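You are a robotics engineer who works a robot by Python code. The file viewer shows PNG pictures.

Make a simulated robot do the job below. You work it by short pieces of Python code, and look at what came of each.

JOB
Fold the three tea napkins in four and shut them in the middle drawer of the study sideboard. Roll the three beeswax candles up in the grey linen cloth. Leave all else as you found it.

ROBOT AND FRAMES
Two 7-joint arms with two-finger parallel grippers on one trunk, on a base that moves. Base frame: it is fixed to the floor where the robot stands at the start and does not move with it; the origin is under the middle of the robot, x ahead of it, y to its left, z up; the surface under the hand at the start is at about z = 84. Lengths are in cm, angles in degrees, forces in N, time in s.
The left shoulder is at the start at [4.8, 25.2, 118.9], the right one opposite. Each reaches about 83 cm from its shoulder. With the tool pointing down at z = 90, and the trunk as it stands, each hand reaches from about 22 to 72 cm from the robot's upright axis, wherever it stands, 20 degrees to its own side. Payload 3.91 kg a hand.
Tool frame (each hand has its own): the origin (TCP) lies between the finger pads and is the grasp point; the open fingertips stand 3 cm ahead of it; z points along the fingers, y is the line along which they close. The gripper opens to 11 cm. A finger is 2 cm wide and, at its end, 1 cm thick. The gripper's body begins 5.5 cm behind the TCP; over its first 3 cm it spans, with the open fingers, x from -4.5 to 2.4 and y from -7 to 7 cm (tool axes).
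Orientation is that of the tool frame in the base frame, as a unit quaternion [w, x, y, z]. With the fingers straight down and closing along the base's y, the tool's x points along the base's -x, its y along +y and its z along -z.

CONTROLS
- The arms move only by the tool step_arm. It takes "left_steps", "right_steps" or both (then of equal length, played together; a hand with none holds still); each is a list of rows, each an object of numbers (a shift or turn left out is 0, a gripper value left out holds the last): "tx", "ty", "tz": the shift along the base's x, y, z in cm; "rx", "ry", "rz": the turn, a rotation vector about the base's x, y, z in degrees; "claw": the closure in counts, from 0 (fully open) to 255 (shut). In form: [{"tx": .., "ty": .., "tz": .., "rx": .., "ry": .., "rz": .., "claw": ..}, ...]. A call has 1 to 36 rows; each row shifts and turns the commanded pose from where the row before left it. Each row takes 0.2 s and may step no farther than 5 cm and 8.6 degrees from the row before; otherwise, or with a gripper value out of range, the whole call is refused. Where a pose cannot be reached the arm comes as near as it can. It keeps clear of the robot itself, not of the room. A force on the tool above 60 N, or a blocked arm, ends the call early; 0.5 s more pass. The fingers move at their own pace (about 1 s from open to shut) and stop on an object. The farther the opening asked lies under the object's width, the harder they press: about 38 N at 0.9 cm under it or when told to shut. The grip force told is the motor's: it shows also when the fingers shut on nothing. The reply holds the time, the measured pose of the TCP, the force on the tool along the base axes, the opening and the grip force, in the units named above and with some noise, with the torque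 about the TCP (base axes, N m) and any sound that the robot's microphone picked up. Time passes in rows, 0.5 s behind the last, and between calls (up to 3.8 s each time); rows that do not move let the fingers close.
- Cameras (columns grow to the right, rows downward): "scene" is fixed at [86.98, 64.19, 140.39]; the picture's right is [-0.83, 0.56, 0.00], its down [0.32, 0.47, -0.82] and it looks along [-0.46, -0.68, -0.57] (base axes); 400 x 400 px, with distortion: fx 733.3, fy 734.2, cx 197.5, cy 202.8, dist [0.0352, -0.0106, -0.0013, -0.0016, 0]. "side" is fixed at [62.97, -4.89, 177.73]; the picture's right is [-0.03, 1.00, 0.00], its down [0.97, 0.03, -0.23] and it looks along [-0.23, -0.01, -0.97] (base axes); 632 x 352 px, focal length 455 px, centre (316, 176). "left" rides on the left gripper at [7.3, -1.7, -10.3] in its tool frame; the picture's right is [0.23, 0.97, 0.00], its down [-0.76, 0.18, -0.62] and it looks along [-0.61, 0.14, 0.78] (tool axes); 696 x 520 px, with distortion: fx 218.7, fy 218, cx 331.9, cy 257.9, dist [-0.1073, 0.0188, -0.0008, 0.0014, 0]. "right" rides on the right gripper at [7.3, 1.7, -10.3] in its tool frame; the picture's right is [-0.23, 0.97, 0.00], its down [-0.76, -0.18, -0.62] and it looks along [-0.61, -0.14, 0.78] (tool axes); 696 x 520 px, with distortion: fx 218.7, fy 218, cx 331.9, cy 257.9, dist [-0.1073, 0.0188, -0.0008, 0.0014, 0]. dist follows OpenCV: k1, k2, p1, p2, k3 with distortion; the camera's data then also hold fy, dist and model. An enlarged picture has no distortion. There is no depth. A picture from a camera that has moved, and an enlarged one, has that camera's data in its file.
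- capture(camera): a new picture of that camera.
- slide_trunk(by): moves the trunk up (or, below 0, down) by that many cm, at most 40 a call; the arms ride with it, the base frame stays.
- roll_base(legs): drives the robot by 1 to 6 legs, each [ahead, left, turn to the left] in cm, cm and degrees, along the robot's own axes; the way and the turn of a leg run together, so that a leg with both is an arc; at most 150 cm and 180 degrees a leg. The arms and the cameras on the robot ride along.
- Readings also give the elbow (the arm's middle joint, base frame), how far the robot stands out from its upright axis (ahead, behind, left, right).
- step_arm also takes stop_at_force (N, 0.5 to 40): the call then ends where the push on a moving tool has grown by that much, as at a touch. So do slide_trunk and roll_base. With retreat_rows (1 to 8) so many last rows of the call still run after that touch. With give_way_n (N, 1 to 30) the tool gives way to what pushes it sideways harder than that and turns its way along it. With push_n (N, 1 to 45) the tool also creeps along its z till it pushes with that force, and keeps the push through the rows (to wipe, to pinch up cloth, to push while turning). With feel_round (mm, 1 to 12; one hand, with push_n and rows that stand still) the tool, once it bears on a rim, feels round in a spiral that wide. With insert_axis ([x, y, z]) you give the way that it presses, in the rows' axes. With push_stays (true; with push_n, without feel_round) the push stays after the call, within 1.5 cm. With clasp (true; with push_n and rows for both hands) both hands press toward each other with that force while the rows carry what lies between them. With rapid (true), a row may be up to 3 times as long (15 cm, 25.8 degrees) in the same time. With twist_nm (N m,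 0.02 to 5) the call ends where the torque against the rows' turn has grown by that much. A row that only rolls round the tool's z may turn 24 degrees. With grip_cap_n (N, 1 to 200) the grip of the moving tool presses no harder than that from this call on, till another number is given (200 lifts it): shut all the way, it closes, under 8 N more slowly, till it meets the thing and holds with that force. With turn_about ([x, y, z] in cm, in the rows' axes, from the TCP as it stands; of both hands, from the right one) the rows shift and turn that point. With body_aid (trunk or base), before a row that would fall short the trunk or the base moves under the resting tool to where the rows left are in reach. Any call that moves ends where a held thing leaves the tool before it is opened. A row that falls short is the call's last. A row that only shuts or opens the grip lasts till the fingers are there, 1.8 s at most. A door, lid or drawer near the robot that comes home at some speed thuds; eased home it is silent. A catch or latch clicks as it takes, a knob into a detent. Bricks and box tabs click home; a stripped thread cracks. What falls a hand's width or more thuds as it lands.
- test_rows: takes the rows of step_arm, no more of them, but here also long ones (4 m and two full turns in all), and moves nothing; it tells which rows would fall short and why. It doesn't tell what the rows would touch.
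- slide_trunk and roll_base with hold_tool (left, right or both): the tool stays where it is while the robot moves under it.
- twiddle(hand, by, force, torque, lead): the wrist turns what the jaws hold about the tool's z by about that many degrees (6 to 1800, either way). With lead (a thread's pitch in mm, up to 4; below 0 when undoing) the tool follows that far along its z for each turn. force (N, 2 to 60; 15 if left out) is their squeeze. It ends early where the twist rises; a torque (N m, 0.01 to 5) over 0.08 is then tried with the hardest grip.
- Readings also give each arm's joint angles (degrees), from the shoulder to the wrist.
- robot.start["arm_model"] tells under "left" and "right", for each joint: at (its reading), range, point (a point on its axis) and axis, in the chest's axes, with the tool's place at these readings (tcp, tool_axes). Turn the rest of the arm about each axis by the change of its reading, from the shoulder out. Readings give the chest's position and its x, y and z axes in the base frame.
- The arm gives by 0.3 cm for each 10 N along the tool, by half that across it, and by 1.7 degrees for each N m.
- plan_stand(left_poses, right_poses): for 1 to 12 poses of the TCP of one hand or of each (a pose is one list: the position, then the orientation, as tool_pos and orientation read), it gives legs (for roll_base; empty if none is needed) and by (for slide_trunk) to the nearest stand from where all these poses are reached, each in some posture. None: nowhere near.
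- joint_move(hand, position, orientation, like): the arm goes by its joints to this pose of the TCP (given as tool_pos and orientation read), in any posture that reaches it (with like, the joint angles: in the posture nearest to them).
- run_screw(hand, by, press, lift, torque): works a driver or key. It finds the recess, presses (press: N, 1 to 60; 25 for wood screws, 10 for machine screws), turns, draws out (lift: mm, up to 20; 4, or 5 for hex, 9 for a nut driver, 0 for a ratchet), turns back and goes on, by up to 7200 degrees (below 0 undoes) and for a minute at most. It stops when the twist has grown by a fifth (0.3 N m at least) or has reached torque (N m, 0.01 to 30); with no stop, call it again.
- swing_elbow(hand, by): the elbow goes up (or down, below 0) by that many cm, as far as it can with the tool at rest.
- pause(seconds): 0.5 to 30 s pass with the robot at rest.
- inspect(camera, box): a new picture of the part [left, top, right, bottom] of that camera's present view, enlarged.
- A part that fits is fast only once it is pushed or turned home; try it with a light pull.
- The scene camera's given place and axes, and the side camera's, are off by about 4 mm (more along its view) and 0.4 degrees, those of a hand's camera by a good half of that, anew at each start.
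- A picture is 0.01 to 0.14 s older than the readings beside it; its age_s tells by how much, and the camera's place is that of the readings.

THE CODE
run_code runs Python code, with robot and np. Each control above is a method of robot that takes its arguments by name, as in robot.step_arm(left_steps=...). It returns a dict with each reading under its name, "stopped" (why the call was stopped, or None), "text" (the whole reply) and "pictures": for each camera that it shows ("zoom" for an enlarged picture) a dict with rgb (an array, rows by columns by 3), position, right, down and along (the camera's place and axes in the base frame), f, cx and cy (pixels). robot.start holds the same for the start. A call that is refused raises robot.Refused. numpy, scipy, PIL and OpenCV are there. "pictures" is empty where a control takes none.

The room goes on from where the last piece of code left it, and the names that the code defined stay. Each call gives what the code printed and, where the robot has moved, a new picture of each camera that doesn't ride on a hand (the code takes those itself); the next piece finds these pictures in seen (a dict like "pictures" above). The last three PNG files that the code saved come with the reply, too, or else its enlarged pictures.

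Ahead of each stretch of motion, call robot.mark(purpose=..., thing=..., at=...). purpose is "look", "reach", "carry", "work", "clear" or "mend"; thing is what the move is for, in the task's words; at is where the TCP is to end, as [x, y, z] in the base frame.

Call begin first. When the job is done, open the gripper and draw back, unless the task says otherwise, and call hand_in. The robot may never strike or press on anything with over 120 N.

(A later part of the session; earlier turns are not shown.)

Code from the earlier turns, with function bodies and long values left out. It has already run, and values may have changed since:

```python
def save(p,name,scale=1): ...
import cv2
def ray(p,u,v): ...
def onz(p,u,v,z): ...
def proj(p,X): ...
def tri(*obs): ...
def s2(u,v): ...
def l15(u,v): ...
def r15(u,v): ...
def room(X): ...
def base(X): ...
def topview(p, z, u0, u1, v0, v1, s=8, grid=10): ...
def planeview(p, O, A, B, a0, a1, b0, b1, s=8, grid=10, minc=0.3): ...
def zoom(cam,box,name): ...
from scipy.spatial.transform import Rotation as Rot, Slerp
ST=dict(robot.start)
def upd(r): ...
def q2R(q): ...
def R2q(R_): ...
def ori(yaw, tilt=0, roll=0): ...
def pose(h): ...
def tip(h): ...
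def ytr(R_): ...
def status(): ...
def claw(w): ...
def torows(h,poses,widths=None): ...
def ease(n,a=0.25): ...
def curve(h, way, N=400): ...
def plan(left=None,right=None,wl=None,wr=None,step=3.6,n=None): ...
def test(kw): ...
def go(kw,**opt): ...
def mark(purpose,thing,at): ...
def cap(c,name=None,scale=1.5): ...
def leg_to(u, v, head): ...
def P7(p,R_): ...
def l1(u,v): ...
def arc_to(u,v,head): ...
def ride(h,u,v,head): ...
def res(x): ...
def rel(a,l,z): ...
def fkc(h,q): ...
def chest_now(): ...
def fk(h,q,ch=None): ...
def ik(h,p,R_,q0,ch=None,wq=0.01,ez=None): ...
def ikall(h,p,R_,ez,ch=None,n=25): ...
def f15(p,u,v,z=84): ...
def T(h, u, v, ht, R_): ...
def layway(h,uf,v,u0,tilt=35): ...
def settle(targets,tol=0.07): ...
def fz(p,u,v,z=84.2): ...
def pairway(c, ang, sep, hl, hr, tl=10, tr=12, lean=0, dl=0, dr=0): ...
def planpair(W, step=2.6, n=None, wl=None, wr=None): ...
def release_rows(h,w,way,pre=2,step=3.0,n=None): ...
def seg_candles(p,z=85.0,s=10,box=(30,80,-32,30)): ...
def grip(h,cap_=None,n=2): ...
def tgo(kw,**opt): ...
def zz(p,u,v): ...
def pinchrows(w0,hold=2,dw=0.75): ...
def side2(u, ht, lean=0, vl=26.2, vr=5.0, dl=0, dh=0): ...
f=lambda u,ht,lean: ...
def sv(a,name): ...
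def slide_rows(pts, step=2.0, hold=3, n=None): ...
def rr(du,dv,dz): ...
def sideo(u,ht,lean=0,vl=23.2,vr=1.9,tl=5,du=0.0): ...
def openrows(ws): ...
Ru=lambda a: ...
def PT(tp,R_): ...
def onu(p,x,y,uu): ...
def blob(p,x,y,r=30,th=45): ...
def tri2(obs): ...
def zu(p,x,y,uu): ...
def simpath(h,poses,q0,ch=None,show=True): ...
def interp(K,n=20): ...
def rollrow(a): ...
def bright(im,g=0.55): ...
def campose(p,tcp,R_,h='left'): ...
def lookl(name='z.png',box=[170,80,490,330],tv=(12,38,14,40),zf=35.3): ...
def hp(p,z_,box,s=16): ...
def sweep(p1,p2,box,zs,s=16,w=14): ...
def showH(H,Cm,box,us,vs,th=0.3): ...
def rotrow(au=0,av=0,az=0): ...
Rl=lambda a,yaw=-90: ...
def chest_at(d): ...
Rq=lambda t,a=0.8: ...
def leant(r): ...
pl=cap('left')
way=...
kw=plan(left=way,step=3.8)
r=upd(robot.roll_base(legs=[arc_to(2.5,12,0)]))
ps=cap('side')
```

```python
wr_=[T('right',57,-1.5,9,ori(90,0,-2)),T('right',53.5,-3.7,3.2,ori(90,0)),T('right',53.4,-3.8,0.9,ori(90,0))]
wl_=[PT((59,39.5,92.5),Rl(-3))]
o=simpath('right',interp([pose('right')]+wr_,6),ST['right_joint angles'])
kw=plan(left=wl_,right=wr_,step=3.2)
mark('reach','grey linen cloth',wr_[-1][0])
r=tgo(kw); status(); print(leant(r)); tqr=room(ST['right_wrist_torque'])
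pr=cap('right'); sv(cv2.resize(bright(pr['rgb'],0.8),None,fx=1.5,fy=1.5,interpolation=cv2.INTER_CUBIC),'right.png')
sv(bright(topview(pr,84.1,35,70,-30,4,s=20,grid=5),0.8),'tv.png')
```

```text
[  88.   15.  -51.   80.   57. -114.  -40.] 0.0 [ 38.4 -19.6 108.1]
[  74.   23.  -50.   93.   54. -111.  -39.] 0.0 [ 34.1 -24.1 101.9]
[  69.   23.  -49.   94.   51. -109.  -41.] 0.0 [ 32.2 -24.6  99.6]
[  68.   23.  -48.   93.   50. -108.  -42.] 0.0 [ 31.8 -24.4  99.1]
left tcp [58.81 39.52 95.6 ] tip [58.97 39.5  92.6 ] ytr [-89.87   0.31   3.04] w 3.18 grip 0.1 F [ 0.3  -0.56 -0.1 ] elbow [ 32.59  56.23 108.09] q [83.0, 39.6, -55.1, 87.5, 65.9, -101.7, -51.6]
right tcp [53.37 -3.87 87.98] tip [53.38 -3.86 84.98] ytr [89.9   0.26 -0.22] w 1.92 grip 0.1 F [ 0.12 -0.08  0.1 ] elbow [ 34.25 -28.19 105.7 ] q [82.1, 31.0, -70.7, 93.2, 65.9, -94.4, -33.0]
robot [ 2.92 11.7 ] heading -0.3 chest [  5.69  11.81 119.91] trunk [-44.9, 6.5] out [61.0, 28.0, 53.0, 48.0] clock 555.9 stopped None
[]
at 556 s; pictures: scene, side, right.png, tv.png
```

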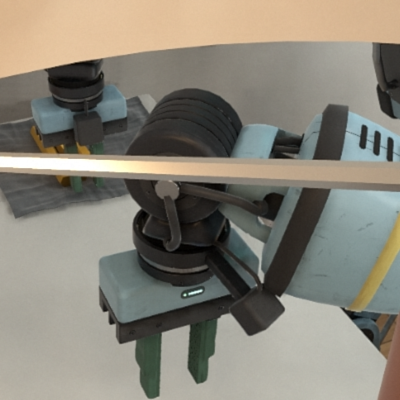

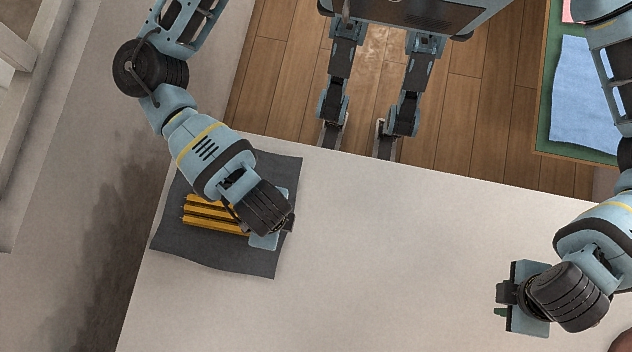

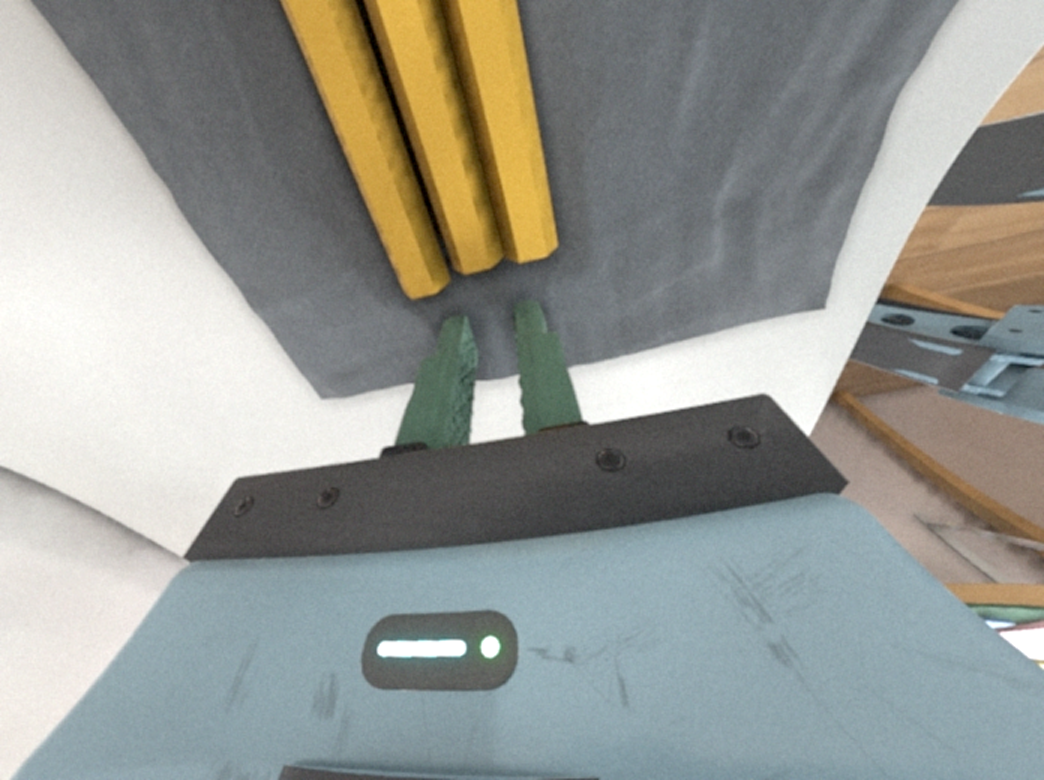

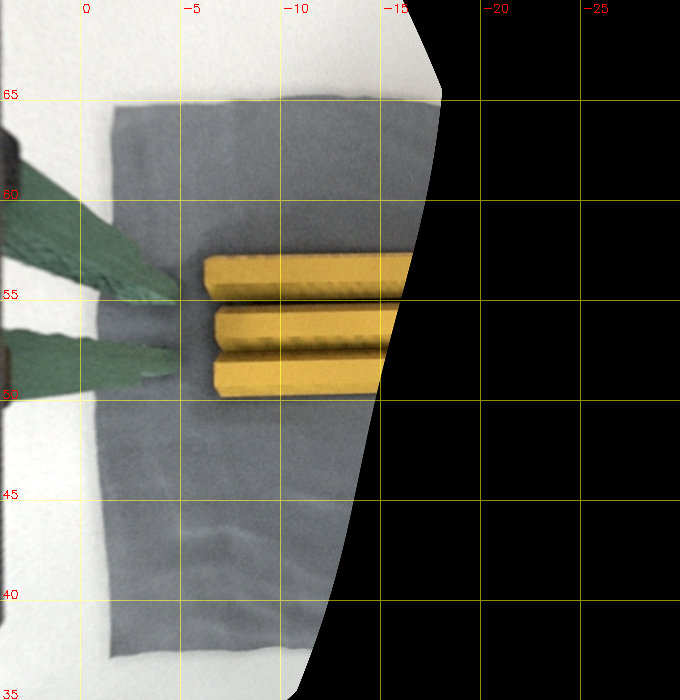

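```python
rows=slide_rows([(-0.8,25)],step=1.7,hold=4); print(len(rows))
mark('carry','grey linen cloth',pose('right')[0]+[-0.8,25,-0.9])
r=upd(robot.step_arm(right_steps=rows,push_n=6)); status(); print(leant(r))
pr=cap('right'); sv(cv2.resize(bright(pr['rgb'],0.8),None,fx=1.5,fy=1.5,interpolation=cv2.INTER_CUBIC),'right.png')
pl=cap('left'); ps=cap('side')
sv(np.hstack([bright(topview(p_,84.0,32,70,-8,28,s=14,grid=5),0.8) for p_ in(pr,ps)]),'tv.png')
```

```text
23
left tcp [58.78 39.47 95.61] tip [58.94 39.46 92.61] ytr [-89.95   0.3    3.04] w 3.18 grip 0.0 F [-0.07 -0.72 -0.2 ] elbow [ 32.59  56.23 108.09] q [83.0, 39.5, -55.2, 87.5, 65.9, -101.7, -51.5]
right tcp [52.57 21.15 87.1 ] tip [52.57 21.16 84.1 ] ytr [89.9   0.25 -0.06] w 1.92 grip 0.0 F [-0.14 -2.06  6.4 ] elbow [ 37.16  -5.61 105.92] q [85.0, -8.7, -74.3, 60.7, 58.4, -93.1, -25.2]
robot [ 2.92 11.7 ] heading -0.3 chest [  5.65  11.8  119.91] trunk [-44.9, 6.5] out [61.0, 28.0, 53.0, 32.0] clock 560.9 stopped None
[]
at 561 s; pictures: scene, side, right.png, tv.png
```

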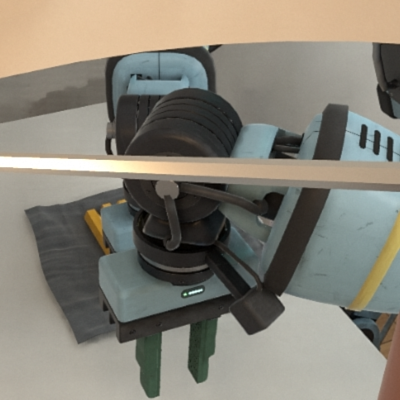

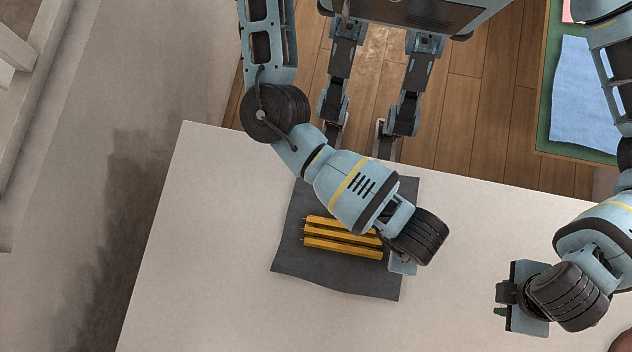

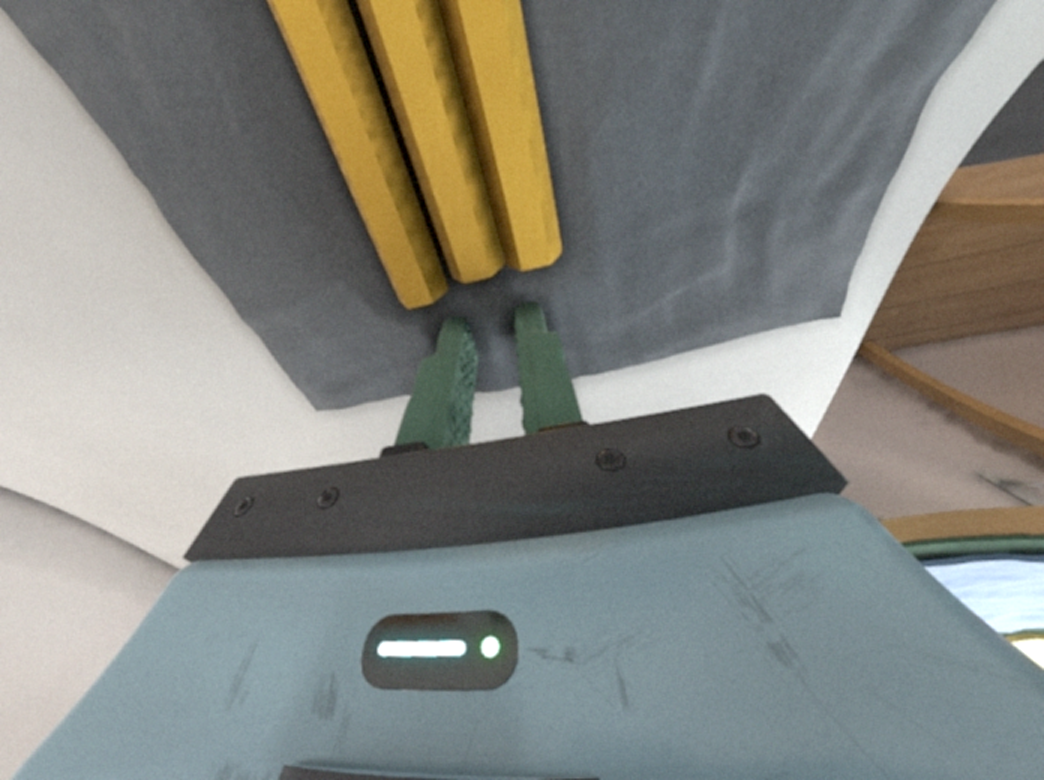

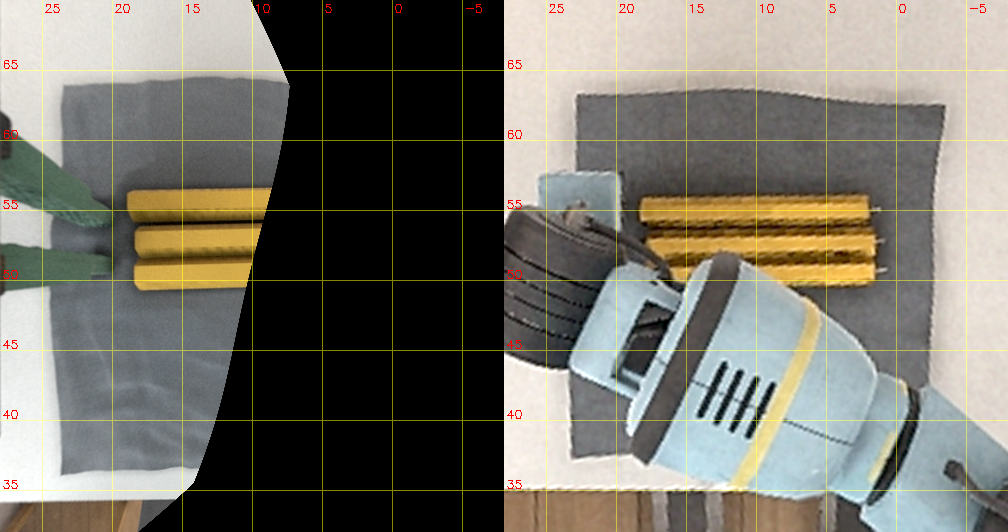

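```python
VC=10.2
def Rh(h,lean=0,tilt=6):
    # lean>0: fingers lean toward +u; tilt>0: toward the other hand
    return Rot.from_euler('y',-lean,degrees=True)*ori(-90 if h=='left' else 90,tilt)
def two(u,ht,lean=0,half=7.7,du=0.0,tilt=6,vc=None):
    vc=VC if vc is None else vc
    return (T('left',u+du,vc+half,ht,Rh('left',lean,tilt)),T('right',u,vc-half,ht,Rh('right',lean,tilt)))
W=[(PT((59.3,38.5,92),Rh('left',2,1)),T('right',53.2,20.5,3.0,Rh('right',0,0))),
   (T('left',60.3,29,6,Rh('left',0,4)),T('right',57.5,11.5,4.6,Rh('right',0,3))),
   (T('left',61.0,19.3,3.2,Rh('left',-0.8)),T('right',60.3,3.4,3.2,Rh('right',0))),
   (T('left',61.1,VC+7.7,1.3,Rh('left',-0.8)),T('right',60.6,VC-7.7,1.0,Rh('right',0)))]
oL=simpath('left',interp([pose('left')]+[w[0] for w in W],4),ST['left_joint angles'])
oR=simpath('right',interp([pose('right')]+[w[1] for w in W],4),ST['right_joint angles'])
kw=planpair(W,step=3.0,wl=3.0,wr=3.0)
for rw in kw['right_steps'][:2]: rw.pop('claw')
print(len(kw['left_steps']))
mark('reach','grey linen cloth',W[-1][1][0])
r=tgo(kw); status(); print(leant(r)); tqr=room(ST['right_wrist_torque']); tql=room(ST['left_wrist_torque'])
def look2(zf=(83.8,84.1),box=(32,70,-8,28),s=14,raw=True):
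    global pl,pr
    pl=cap('left'); pr=cap('right')
    if raw: sv(np.hstack([bright(pl['rgb'],0.75)[:400,40:660],bright(pr['rgb'],0.75)[:400,40:660]]),'hands.png')
    sv(np.hstack([bright(topview(p_,z_,*box,s=s,grid=5),0.75) for p_,z_ in zip((pl,pr),zf)]),'tv.png')
look2()
```

```text
[  84.   38.  -56.   85.   67. -101.  -52.] 0.0 [ 33.1  55.4 108.1]
[ 89.  15. -71.  66.  70. -89. -42.] 0.0 [ 38.6  42.5 108.2]
[ 89.  12. -74.  63.  71. -86. -42.] 0.0 [ 38.8  41.1 107.9]
[ 87.  -8. -72.  63.  59. -97. -25.] 0.0 [ 37.7  -6.1 107. ]
[  79.   12.  -52.   71.   54. -100.  -46.] 0.0 [ 36.6 -17.8 103.4]
[ 77.  11. -51.  69.  51. -99. -49.] 0.0 [ 36.  -17.8 102.3]
11
left tcp [61.2  18.21 87.98] tip [61.15 17.91 85.  ] ytr [-89.9    5.71  -1.05] w 3.18 grip 0.1 F [ 0.43 -0.13 -0.5 ] elbow [ 37.81  39.79 105.  ] q [83.1, 9.4, -60.7, 62.9, 59.4, -93.5, -45.2]
right tcp [60.62  2.23 87.79] tip [60.62  2.53 84.8 ] ytr [90.14  5.69  0.01] w 3.03 grip 0.1 F [ 0.03 -0.2   0.  ] elbow [ 37.45 -19.97 105.71] q [84.5, 16.0, -66.2, 68.8, 64.7, -90.5, -43.8]
robot [ 2.91 11.71] heading -0.3 chest [  5.74  11.83 119.8 ] trunk [-44.9, 6.5] out [64.0, 28.0, 36.0, 40.0] clock 563.6 stopped None
[]
at 564 s; pictures: scene, side, hands.png, tv.png
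```

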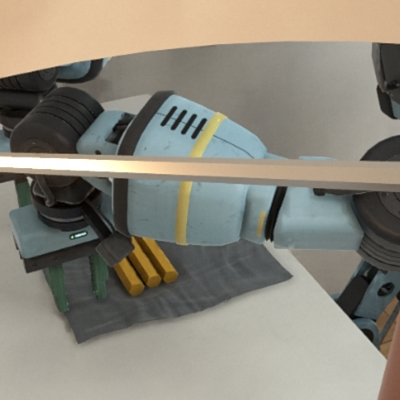

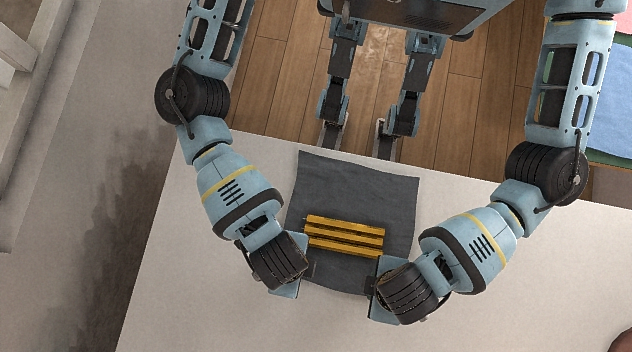

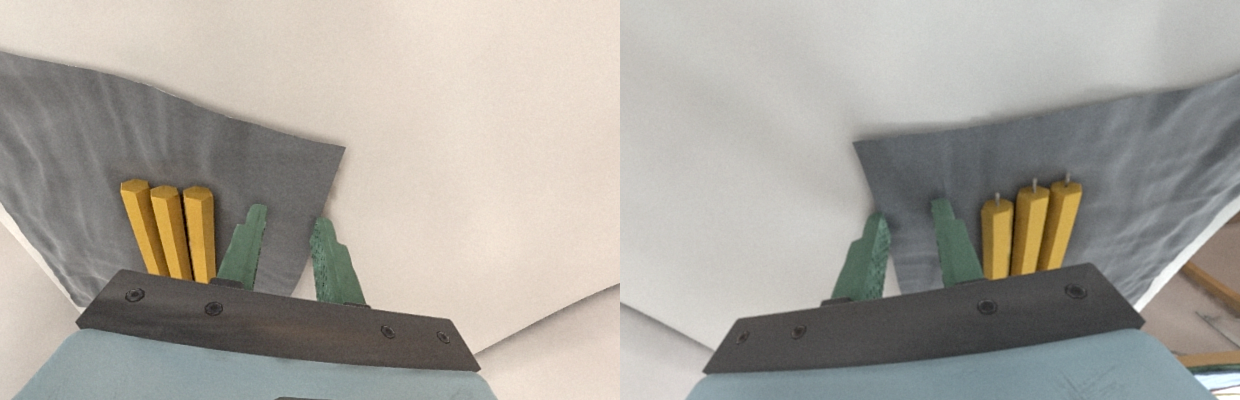

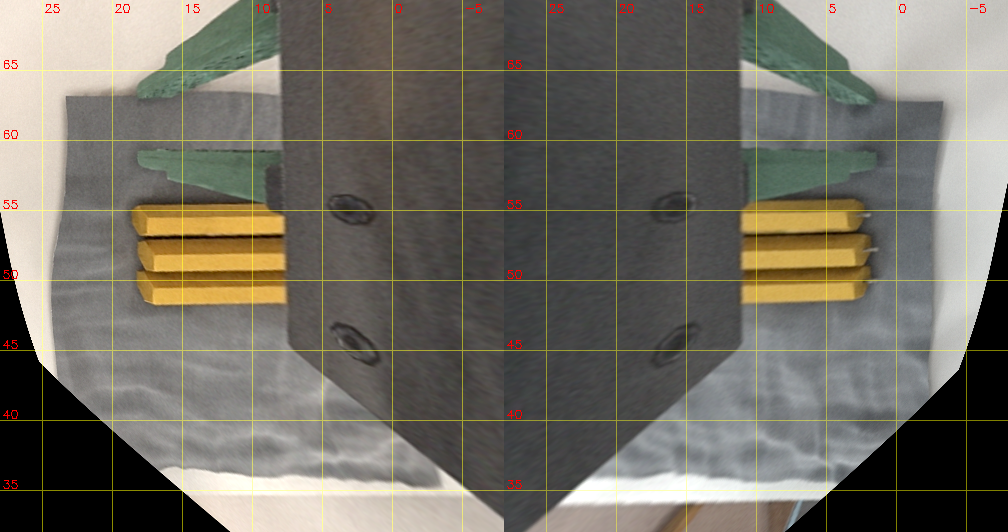

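```python
z0=[dict(tx=0.) for _ in range(4)]
r=upd(robot.step_arm(left_steps=[rr(-0.55,0,-0.6)]+z0,right_steps=[rr(-0.25,0,-0.3)]+z0,push_n=8,push_stays=True))
status(); print(room(ST['left_wrist_torque'])-tql, room(ST['right_wrist_torque'])-tqr)
look2(box=(48,68,-6,26),s=18)
```

```text
left tcp [60.69 18.07 86.75] tip [60.66 17.78 83.76] ytr [-89.93   5.58  -0.49] w 2.89 grip 1.1 F [1.54 0.48 7.1 ] elbow [ 37.51  39.94 104.2 ] q [81.8, 9.7, -61.2, 63.8, 58.4, -92.3, -44.6]
right tcp [60.39  2.28 87.15] tip [60.4   2.58 84.16] ytr [90.15  5.63 -0.24] w 3.03 grip 0.0 F [ 0.29 -1.07  8.5 ] elbow [ 37.26 -20.01 105.32] q [83.9, 16.0, -66.3, 68.9, 64.1, -89.9, -43.7]
robot [ 2.92 11.7 ] heading -0.3 chest [  5.63  11.82 119.79] trunk [-44.9, 6.5] out [64.0, 28.0, 36.0, 40.0] clock 565.2 stopped None
[ 0.09 -0.19  0.01] [-0.09 -0.03  0.  ]
at 565 s; pictures: scene, side, hands.png, tv.png
```

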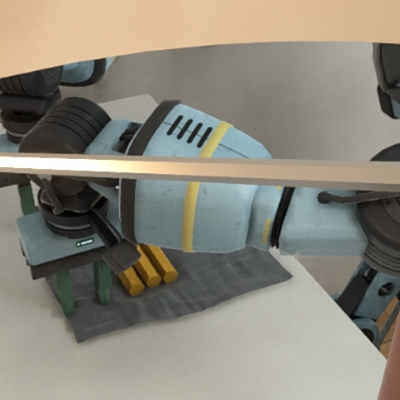

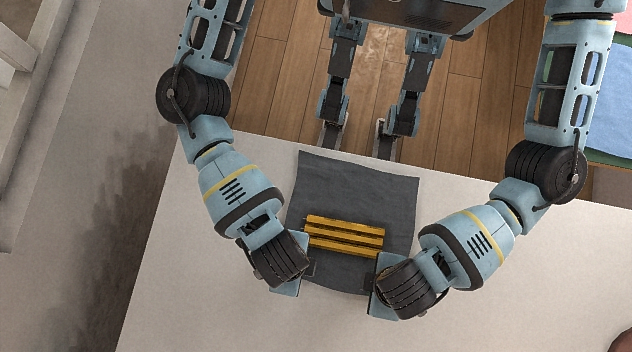

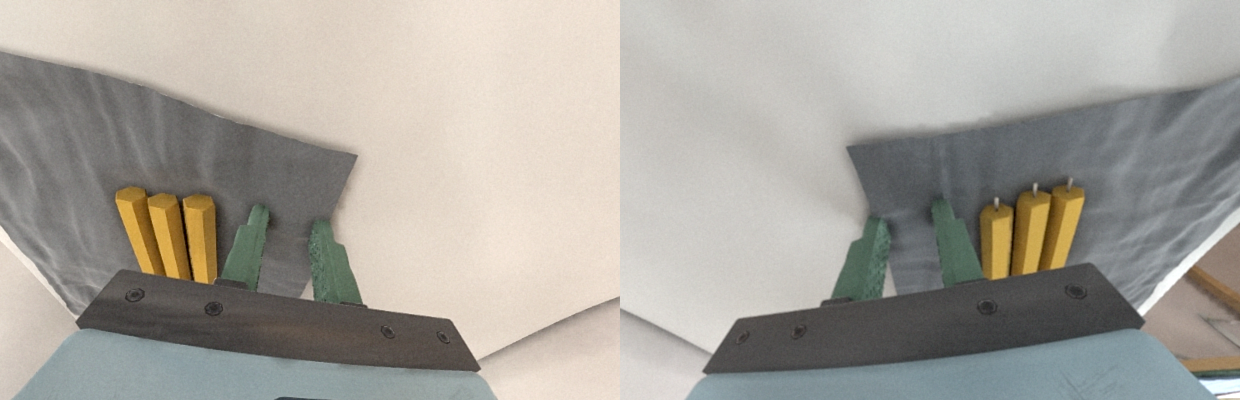

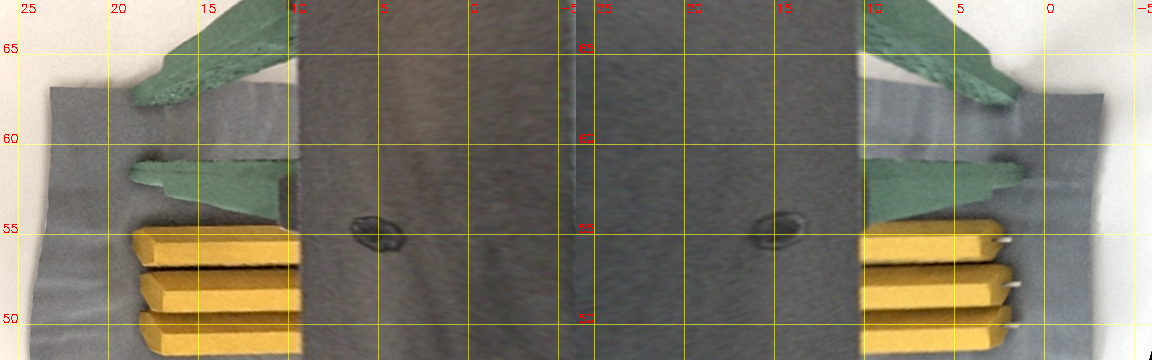

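```python
mark('work','grey linen cloth',pose('right')[0])
pr_=pinchrows(3.0,hold=2,dw=0.55)
L=[rotrow(0,-0.7,0)]+[dict(x) for x in pr_]; R_rows=[dict(tx=0.)]+[dict(x) for x in pr_]
r=upd(robot.step_arm(left_steps=L,right_steps=R_rows,push_n=8))
status(); print(room(ST['left_wrist_torque'])-tql, room(ST['right_wrist_torque'])-tqr)
look2(box=(48,68,-6,26),s=18)
z=zoom('scene',[20,220,220,360],'z.png')
```

```text
left tcp [60.68 18.02 86.74] tip [60.68 17.73 83.75] ytr [-90.12   5.61   0.09] w 0.22 grip 4.7 F [ 0.37 -0.95  8.  ] elbow [ 37.4   40.04 104.09] q [81.6, 9.8, -61.3, 64.4, 58.0, -92.0, -44.6]
right tcp [60.36  2.38 87.16] tip [60.36  2.67 84.17] ytr [90.14  5.62 -0.08] w 0.18 grip 26.2 F [-0.47  0.93  8.5 ] elbow [ 37.24 -19.9  105.29] q [83.8, 15.8, -66.2, 68.7, 64.1, -89.9, -43.9]
robot [ 2.92 11.7 ] heading -0.3 chest [  5.59  11.84 119.8 ] trunk [-44.9, 6.5] out [64.0, 28.0, 36.0, 40.0] clock 572.6 stopped None
[ 0.1  -0.03  0.  ] [ 0.04  0.01 -0.02]
at 573 s; pictures: scene, side, hands.png, tv.png, z.png
```

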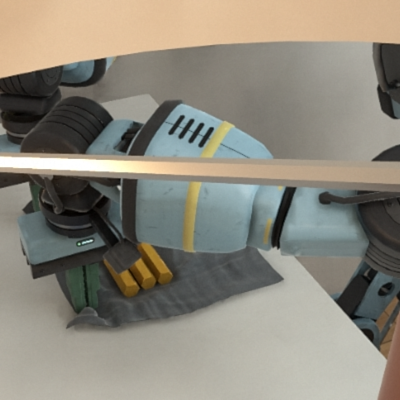

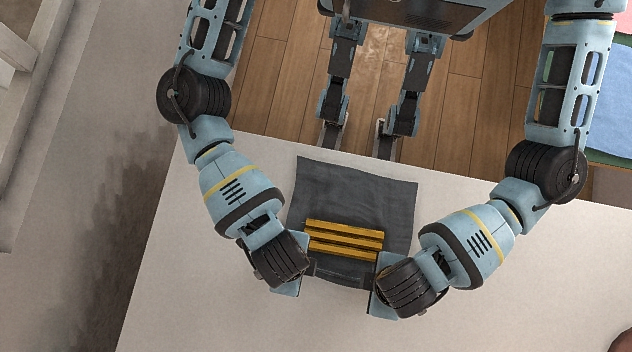

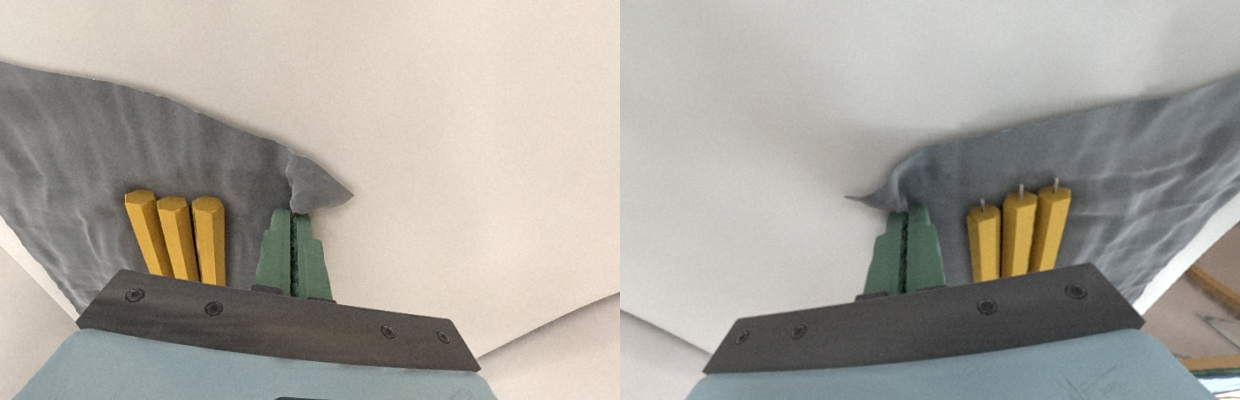

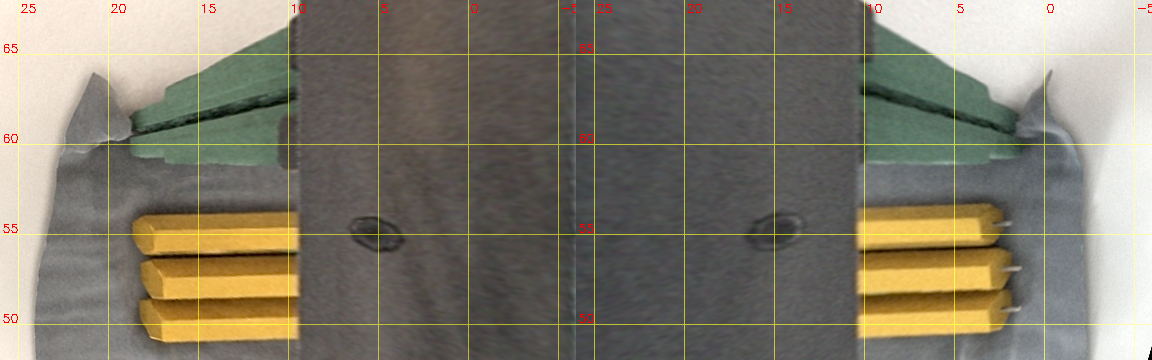

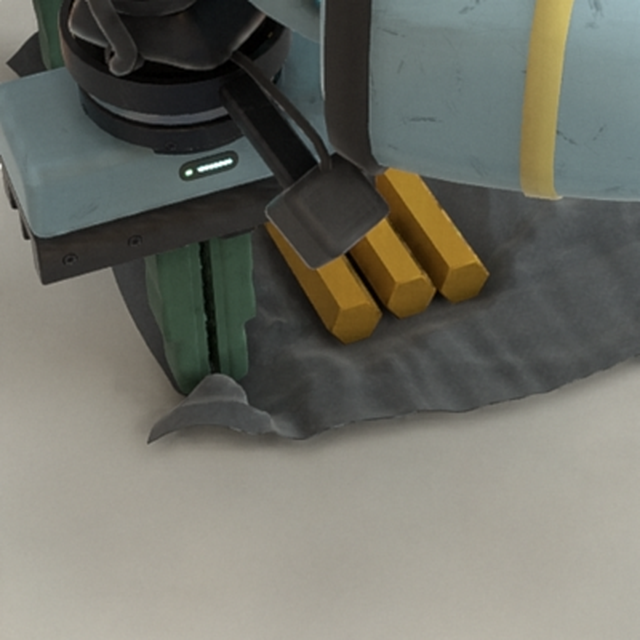

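```python
zs=robot.inspect(camera='side',box=[270,150,430,300])['pictures']['zoom']
ims=[bright(topview(p_,z_,46,64,-2,22,s=22,grid=2),0.75) for p_,z_ in ((pl,83.75+1.85),(pr,84.15+1.85))]
sv(np.hstack(ims),'tv.png')
sv(bright(topview(zs,85.9,34,66,-6,26,s=22,grid=2),0.75),'tv2.png')
```

```text
at 573 s; pictures: tv.png, tv2.png
```

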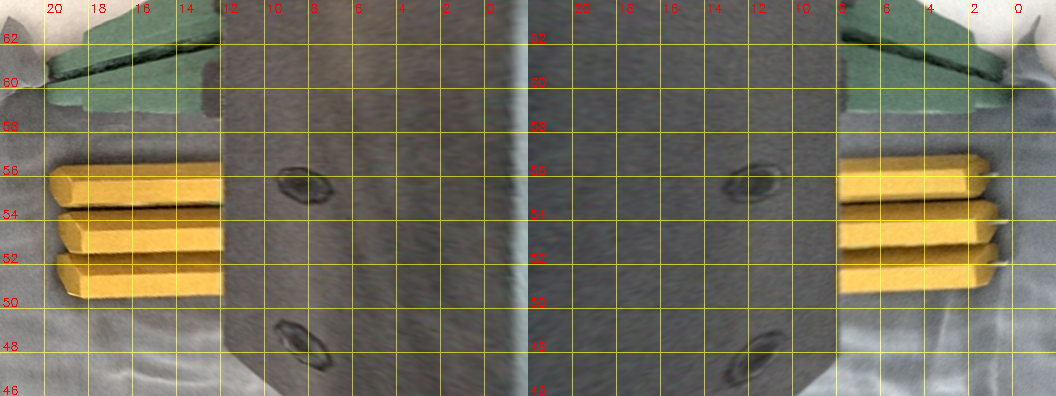

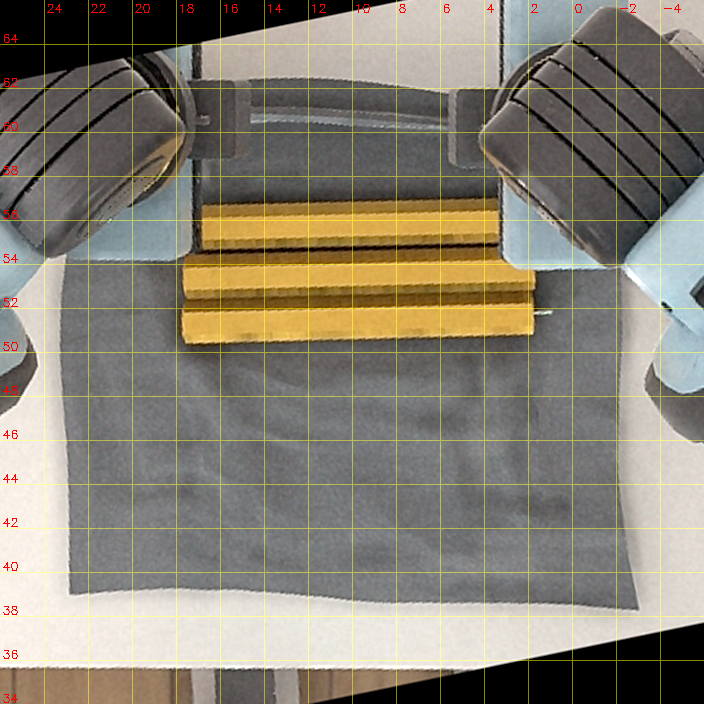

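```python
cL,cR=53.05,53.45; vL,vR=17.75,2.65
def pair(l,r_,lean):
    return (T('left',cL+l[0],vL,l[1]+0.05,Rh('left',lean)),T('right',cR+r_[0],vR,r_[1]+0.1,Rh('right',lean)))
W=[pair((7.2,1.2),(6.55,1.0),3),pair((6.3,2.7),(5.8,2.2),9),pair((3.9,4.4),(3.8,3.7),20),pair((1.8,5.4),(2.0,4.7),30),pair((0.4,5.55),(0.8,4.95),36)]
mark('work','grey linen cloth',pair((-2.8,3.9),(-2.1,3.9),45)[1][0])
kw=planpair(W,step=1.5); print(len(kw['left_steps']))
r=tgo(kw); status(); print(leant(r))
look2(box=(42,64,-6,26),s=18)
z=zoom('scene',[60,220,220,360],'z.png')
```

```text
14
left tcp [51.69 18.06 91.33] tip [53.44 17.74 88.91] ytr [-93.34   5.18  35.88] w 0.22 grip 3.9 F [ 0.38 -3.28 -0.3 ] elbow [ 32.34  49.08 100.1 ] q [71.1, 26.2, -68.9, 116.0, 24.9, -90.2, -17.5]
right tcp [52.51  2.31 91.08] tip [54.27  2.64 88.67] ytr [ 93.46   5.23 -36.24] w 0.18 grip 26.1 F [-0.02  2.43 -0.1 ] elbow [ 31.92 -28.88 102.29] q [74.4, 32.4, -72.1, 117.0, 28.1, -84.7, -16.5]
robot [ 2.91 11.71] heading -0.3 chest [  5.73  11.81 119.79] trunk [-44.9, 6.5] out [53.0, 28.0, 44.0, 48.0] clock 575.8 stopped None
[]
at 576 s; pictures: scene, side, hands.png, tv.png, z.png
```

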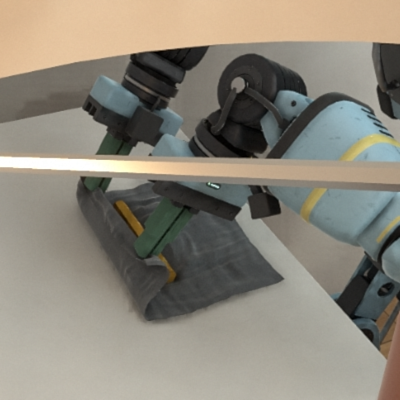

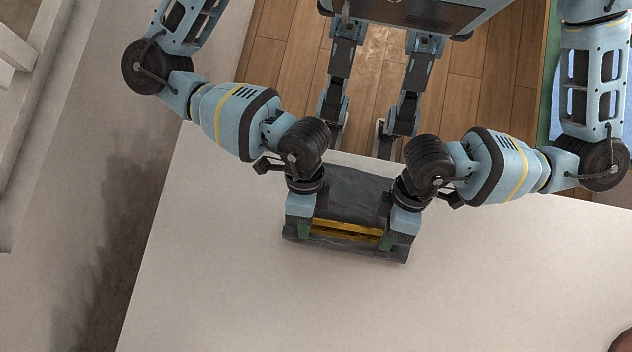

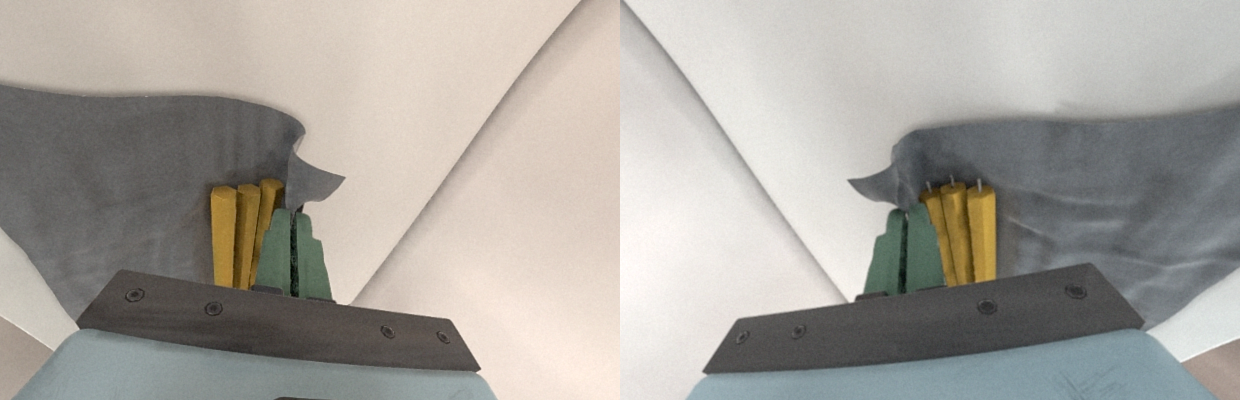

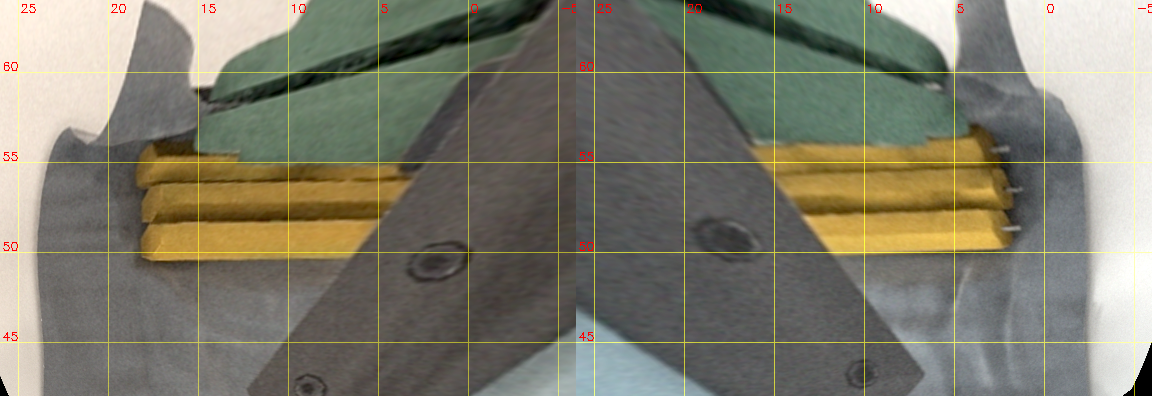

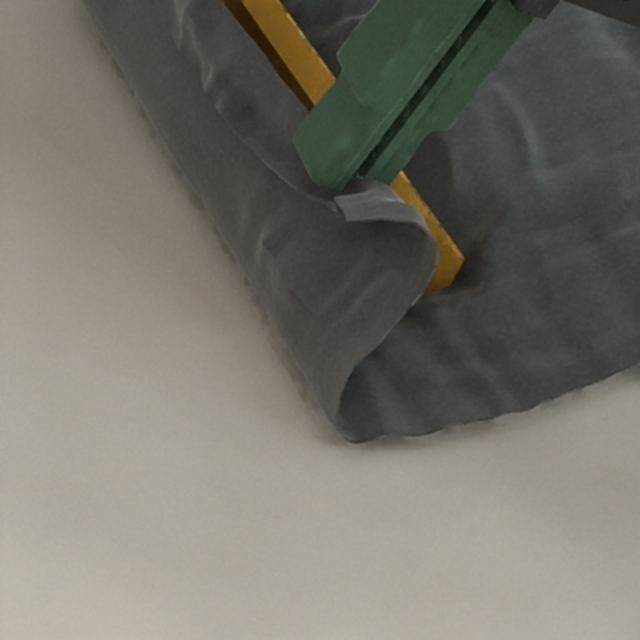

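```python
def zz(cam,box,g=0.6):
    z=robot.inspect(camera=cam,box=box)['pictures']['zoom']; return z,bright(z['rgb'],g)
zl,a=zz('left',[230,110,400,240]); zr,b=zz('right',[260,110,430,240]); sv(np.hstack([a,b]),'z.png')
zs,c=zz('side',[260,130,440,280]); sv(cv2.resize(c,None,fx=1.6,fy=1.6),'z2.png')
sv(bright(topview(zs,84.1,32,62,-6,26,s=22,grid=2),0.75),'tv2.png')
```

```text
at 576 s; pictures: z.png, z2.png, tv2.png
```

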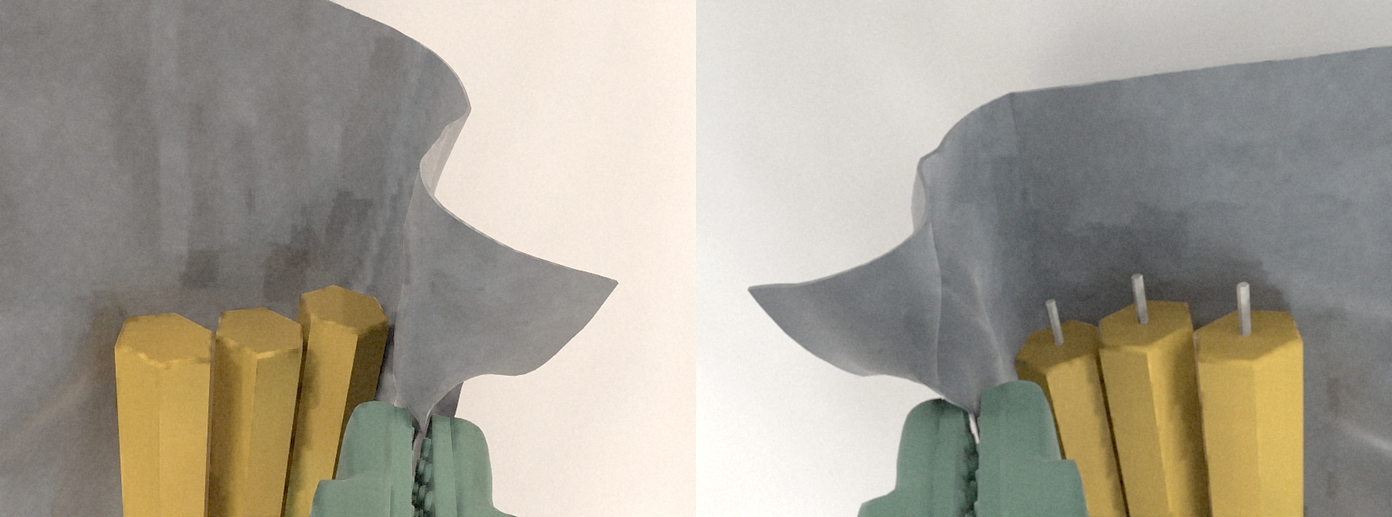

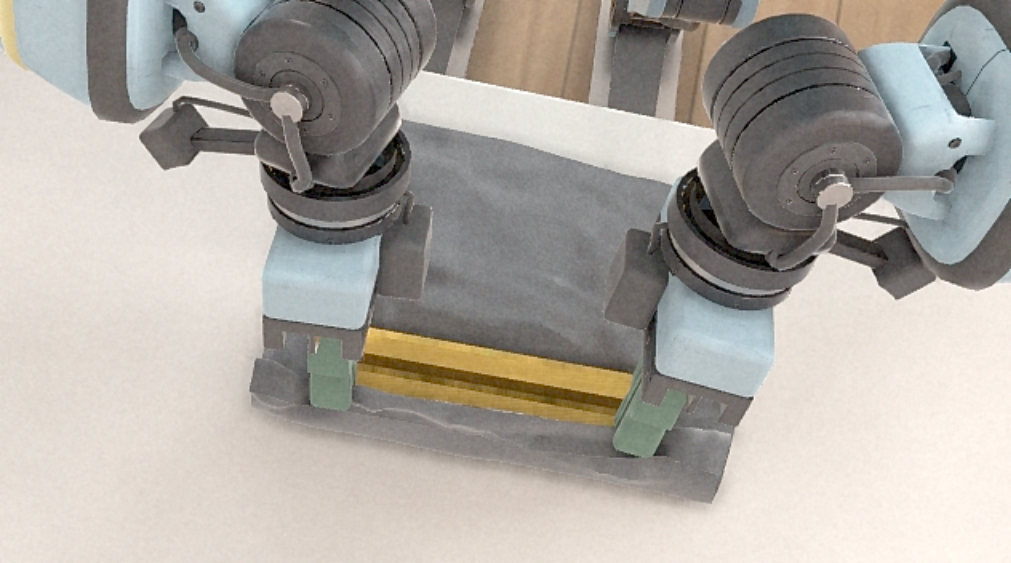

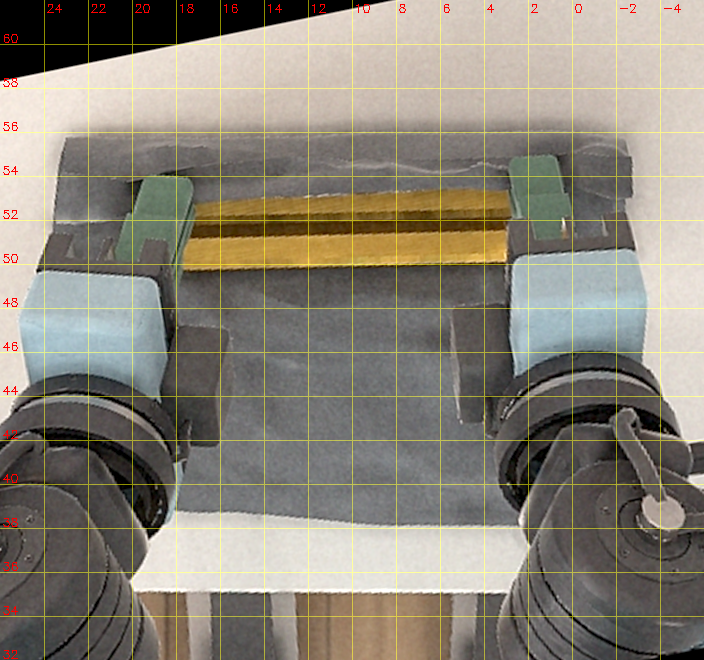

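```python
vL,vR=17.55,2.85
W=[pair((-0.1,6.4),(0.35,5.8),38),pair((-0.7,7.0),(-0.2,6.5),40)]
kw=planpair(W,n=4)
r=tgo(kw); status(); print(leant(r))
zl,a=zz('left',[230,110,400,240]); zr,b=zz('right',[260,110,430,240]); sv(np.hstack([a,b]),'z.png')
zs,c=zz('side',[260,130,440,280])
sv(bright(topview(zs,84.1,32,62,-6,26,s=22,grid=2),0.75),'tv2.png')
z=zoom('scene',[90,210,220,340],'z3.png')
```

```text
left tcp [50.43 17.95 92.94] tip [52.36 17.64 90.66] ytr [-93.84   4.36  40.27] w 0.22 grip 4.1 F [ 0.06 -0.9   0.1 ] elbow [ 32.3   49.28 100.08] q [71.3, 26.5, -70.2, 120.7, 20.3, -92.9, -15.7]
right tcp [51.33  2.49 92.95] tip [53.24  2.8  90.66] ytr [ 93.97   4.45 -39.9 ] w 0.18 grip 25.8 F [-0.05  0.3  -0.3 ] elbow [ 31.96 -29.07 102.39] q [74.8, 32.7, -72.5, 121.6, 24.7, -87.9, -14.6]
robot [ 2.92 11.7 ] heading -0.3 chest [  5.74  11.81 119.79] trunk [-44.9, 6.5] out [52.0, 28.0, 44.0, 48.0] clock 577.2 stopped None
[]
at 577 s; pictures: scene, side, z.png, tv2.png, z3.png
```

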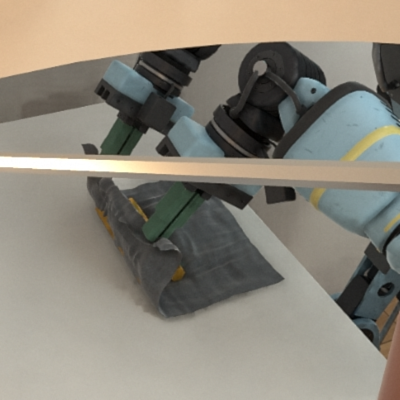

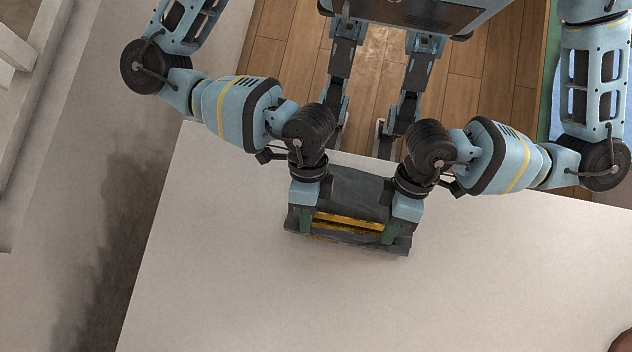

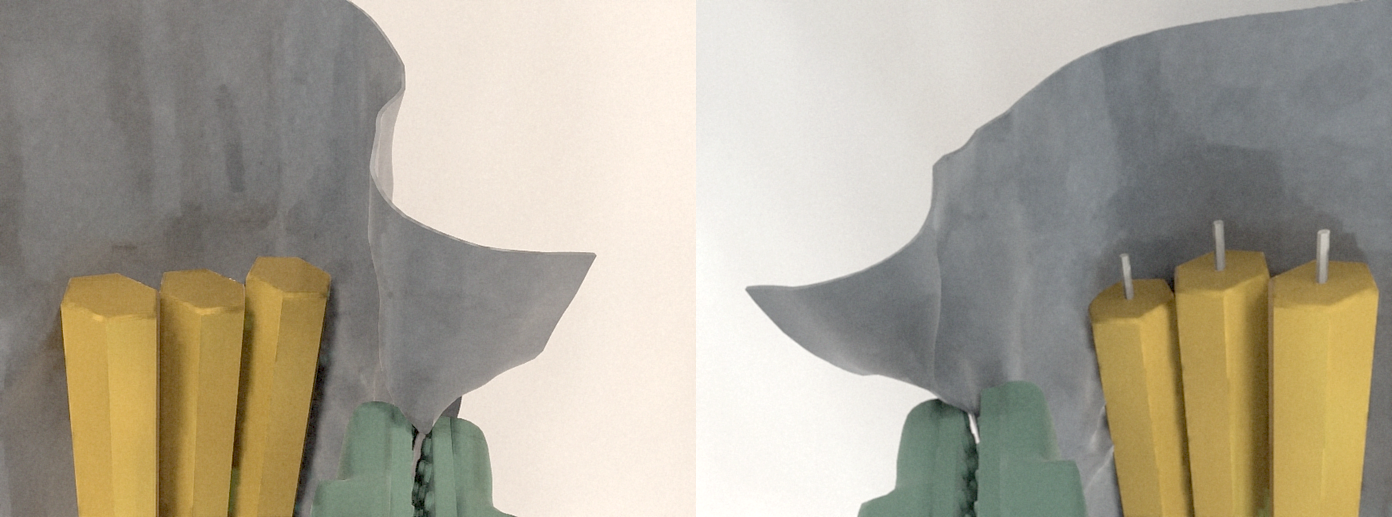

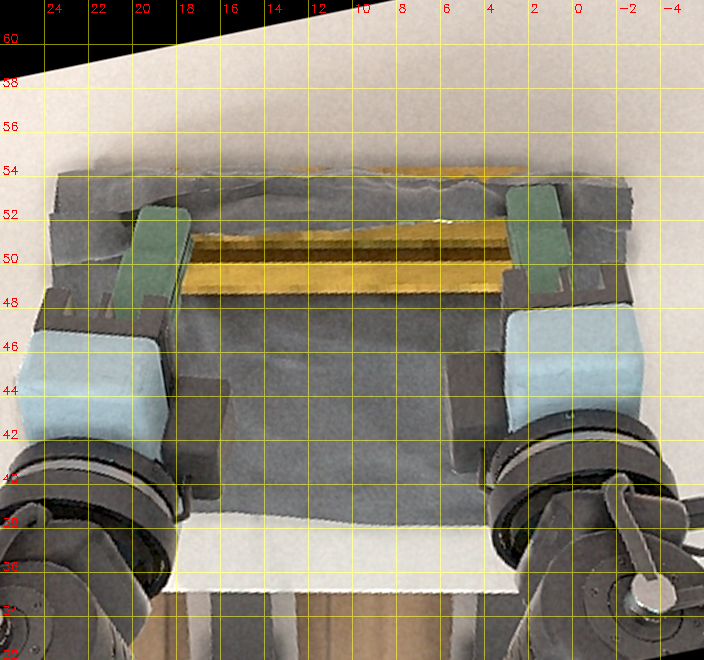

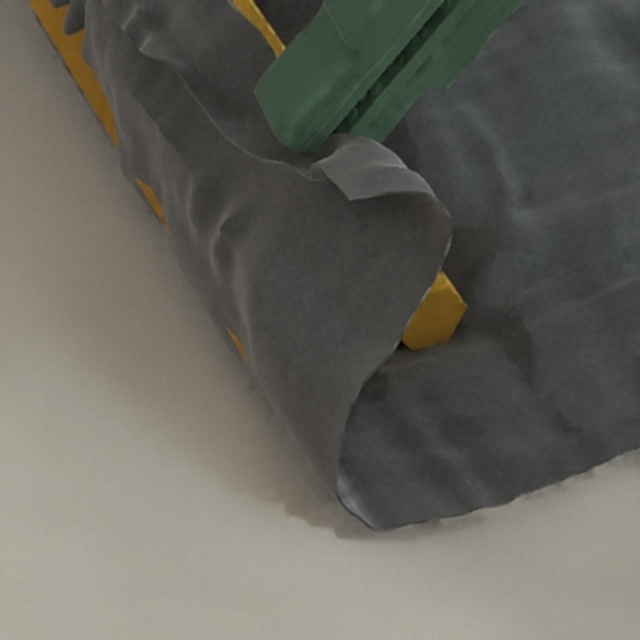

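```python
vL,vR=17.45,2.95
def pr2(ul,ur,hl,hr,lean):
    return (T('left',ul,vL,hl+0.05,Rh('left',lean)),T('right',ur,vR,hr+0.1,Rh('right',lean)))
W=[pr2(52.1,52.7,5.4,5.1,41),pr2(51.3,51.8,4.0,3.9,42),pr2(50.7,51.2,3.3,3.3,42)]
kw=planpair(W,n=6)
r=tgo(kw); status(); print(leant(r))
zl,a=zz('left',[230,110,400,240]); zr,b=zz('right',[260,110,430,240]); sv(np.hstack([a,b]),'z.png')
zs,c=zz('side',[260,130,440,280])
sv(bright(topview(zs,84.1,32,62,-6,26,s=22,grid=2),0.75),'tv2.png')
z,c=zz('scene',[80,190,230,340],0.7); sv(cv2.resize(c,None,fx=2,fy=2),'z3.png')
```

```text
left tcp [48.64 17.73 89.34] tip [50.63 17.41 87.12] ytr [-94.06   4.54  41.98] w 0.22 grip 3.9 F [-0.35 -0.87  0.2 ] elbow [30.4  49.67 98.19] q [66.6, 27.4, -74.0, 121.1, 12.7, -89.7, -13.1]
right tcp [49.22  2.62 89.64] tip [51.21  2.93 87.42] ytr [ 94.08   4.38 -42.14] w 0.18 grip 25.6 F [0. 0. 0.] elbow [ 30.39 -29.46 100.88] q [70.9, 33.7, -77.1, 123.2, 16.3, -85.8, -10.8]
robot [ 2.92 11.7 ] heading -0.3 chest [  5.71  11.81 119.84] trunk [-44.9, 6.5] out [50.0, 28.0, 45.0, 48.0] clock 578.8 stopped None
[]
at 579 s; pictures: scene, side, z.png, tv2.png, z3.png
```

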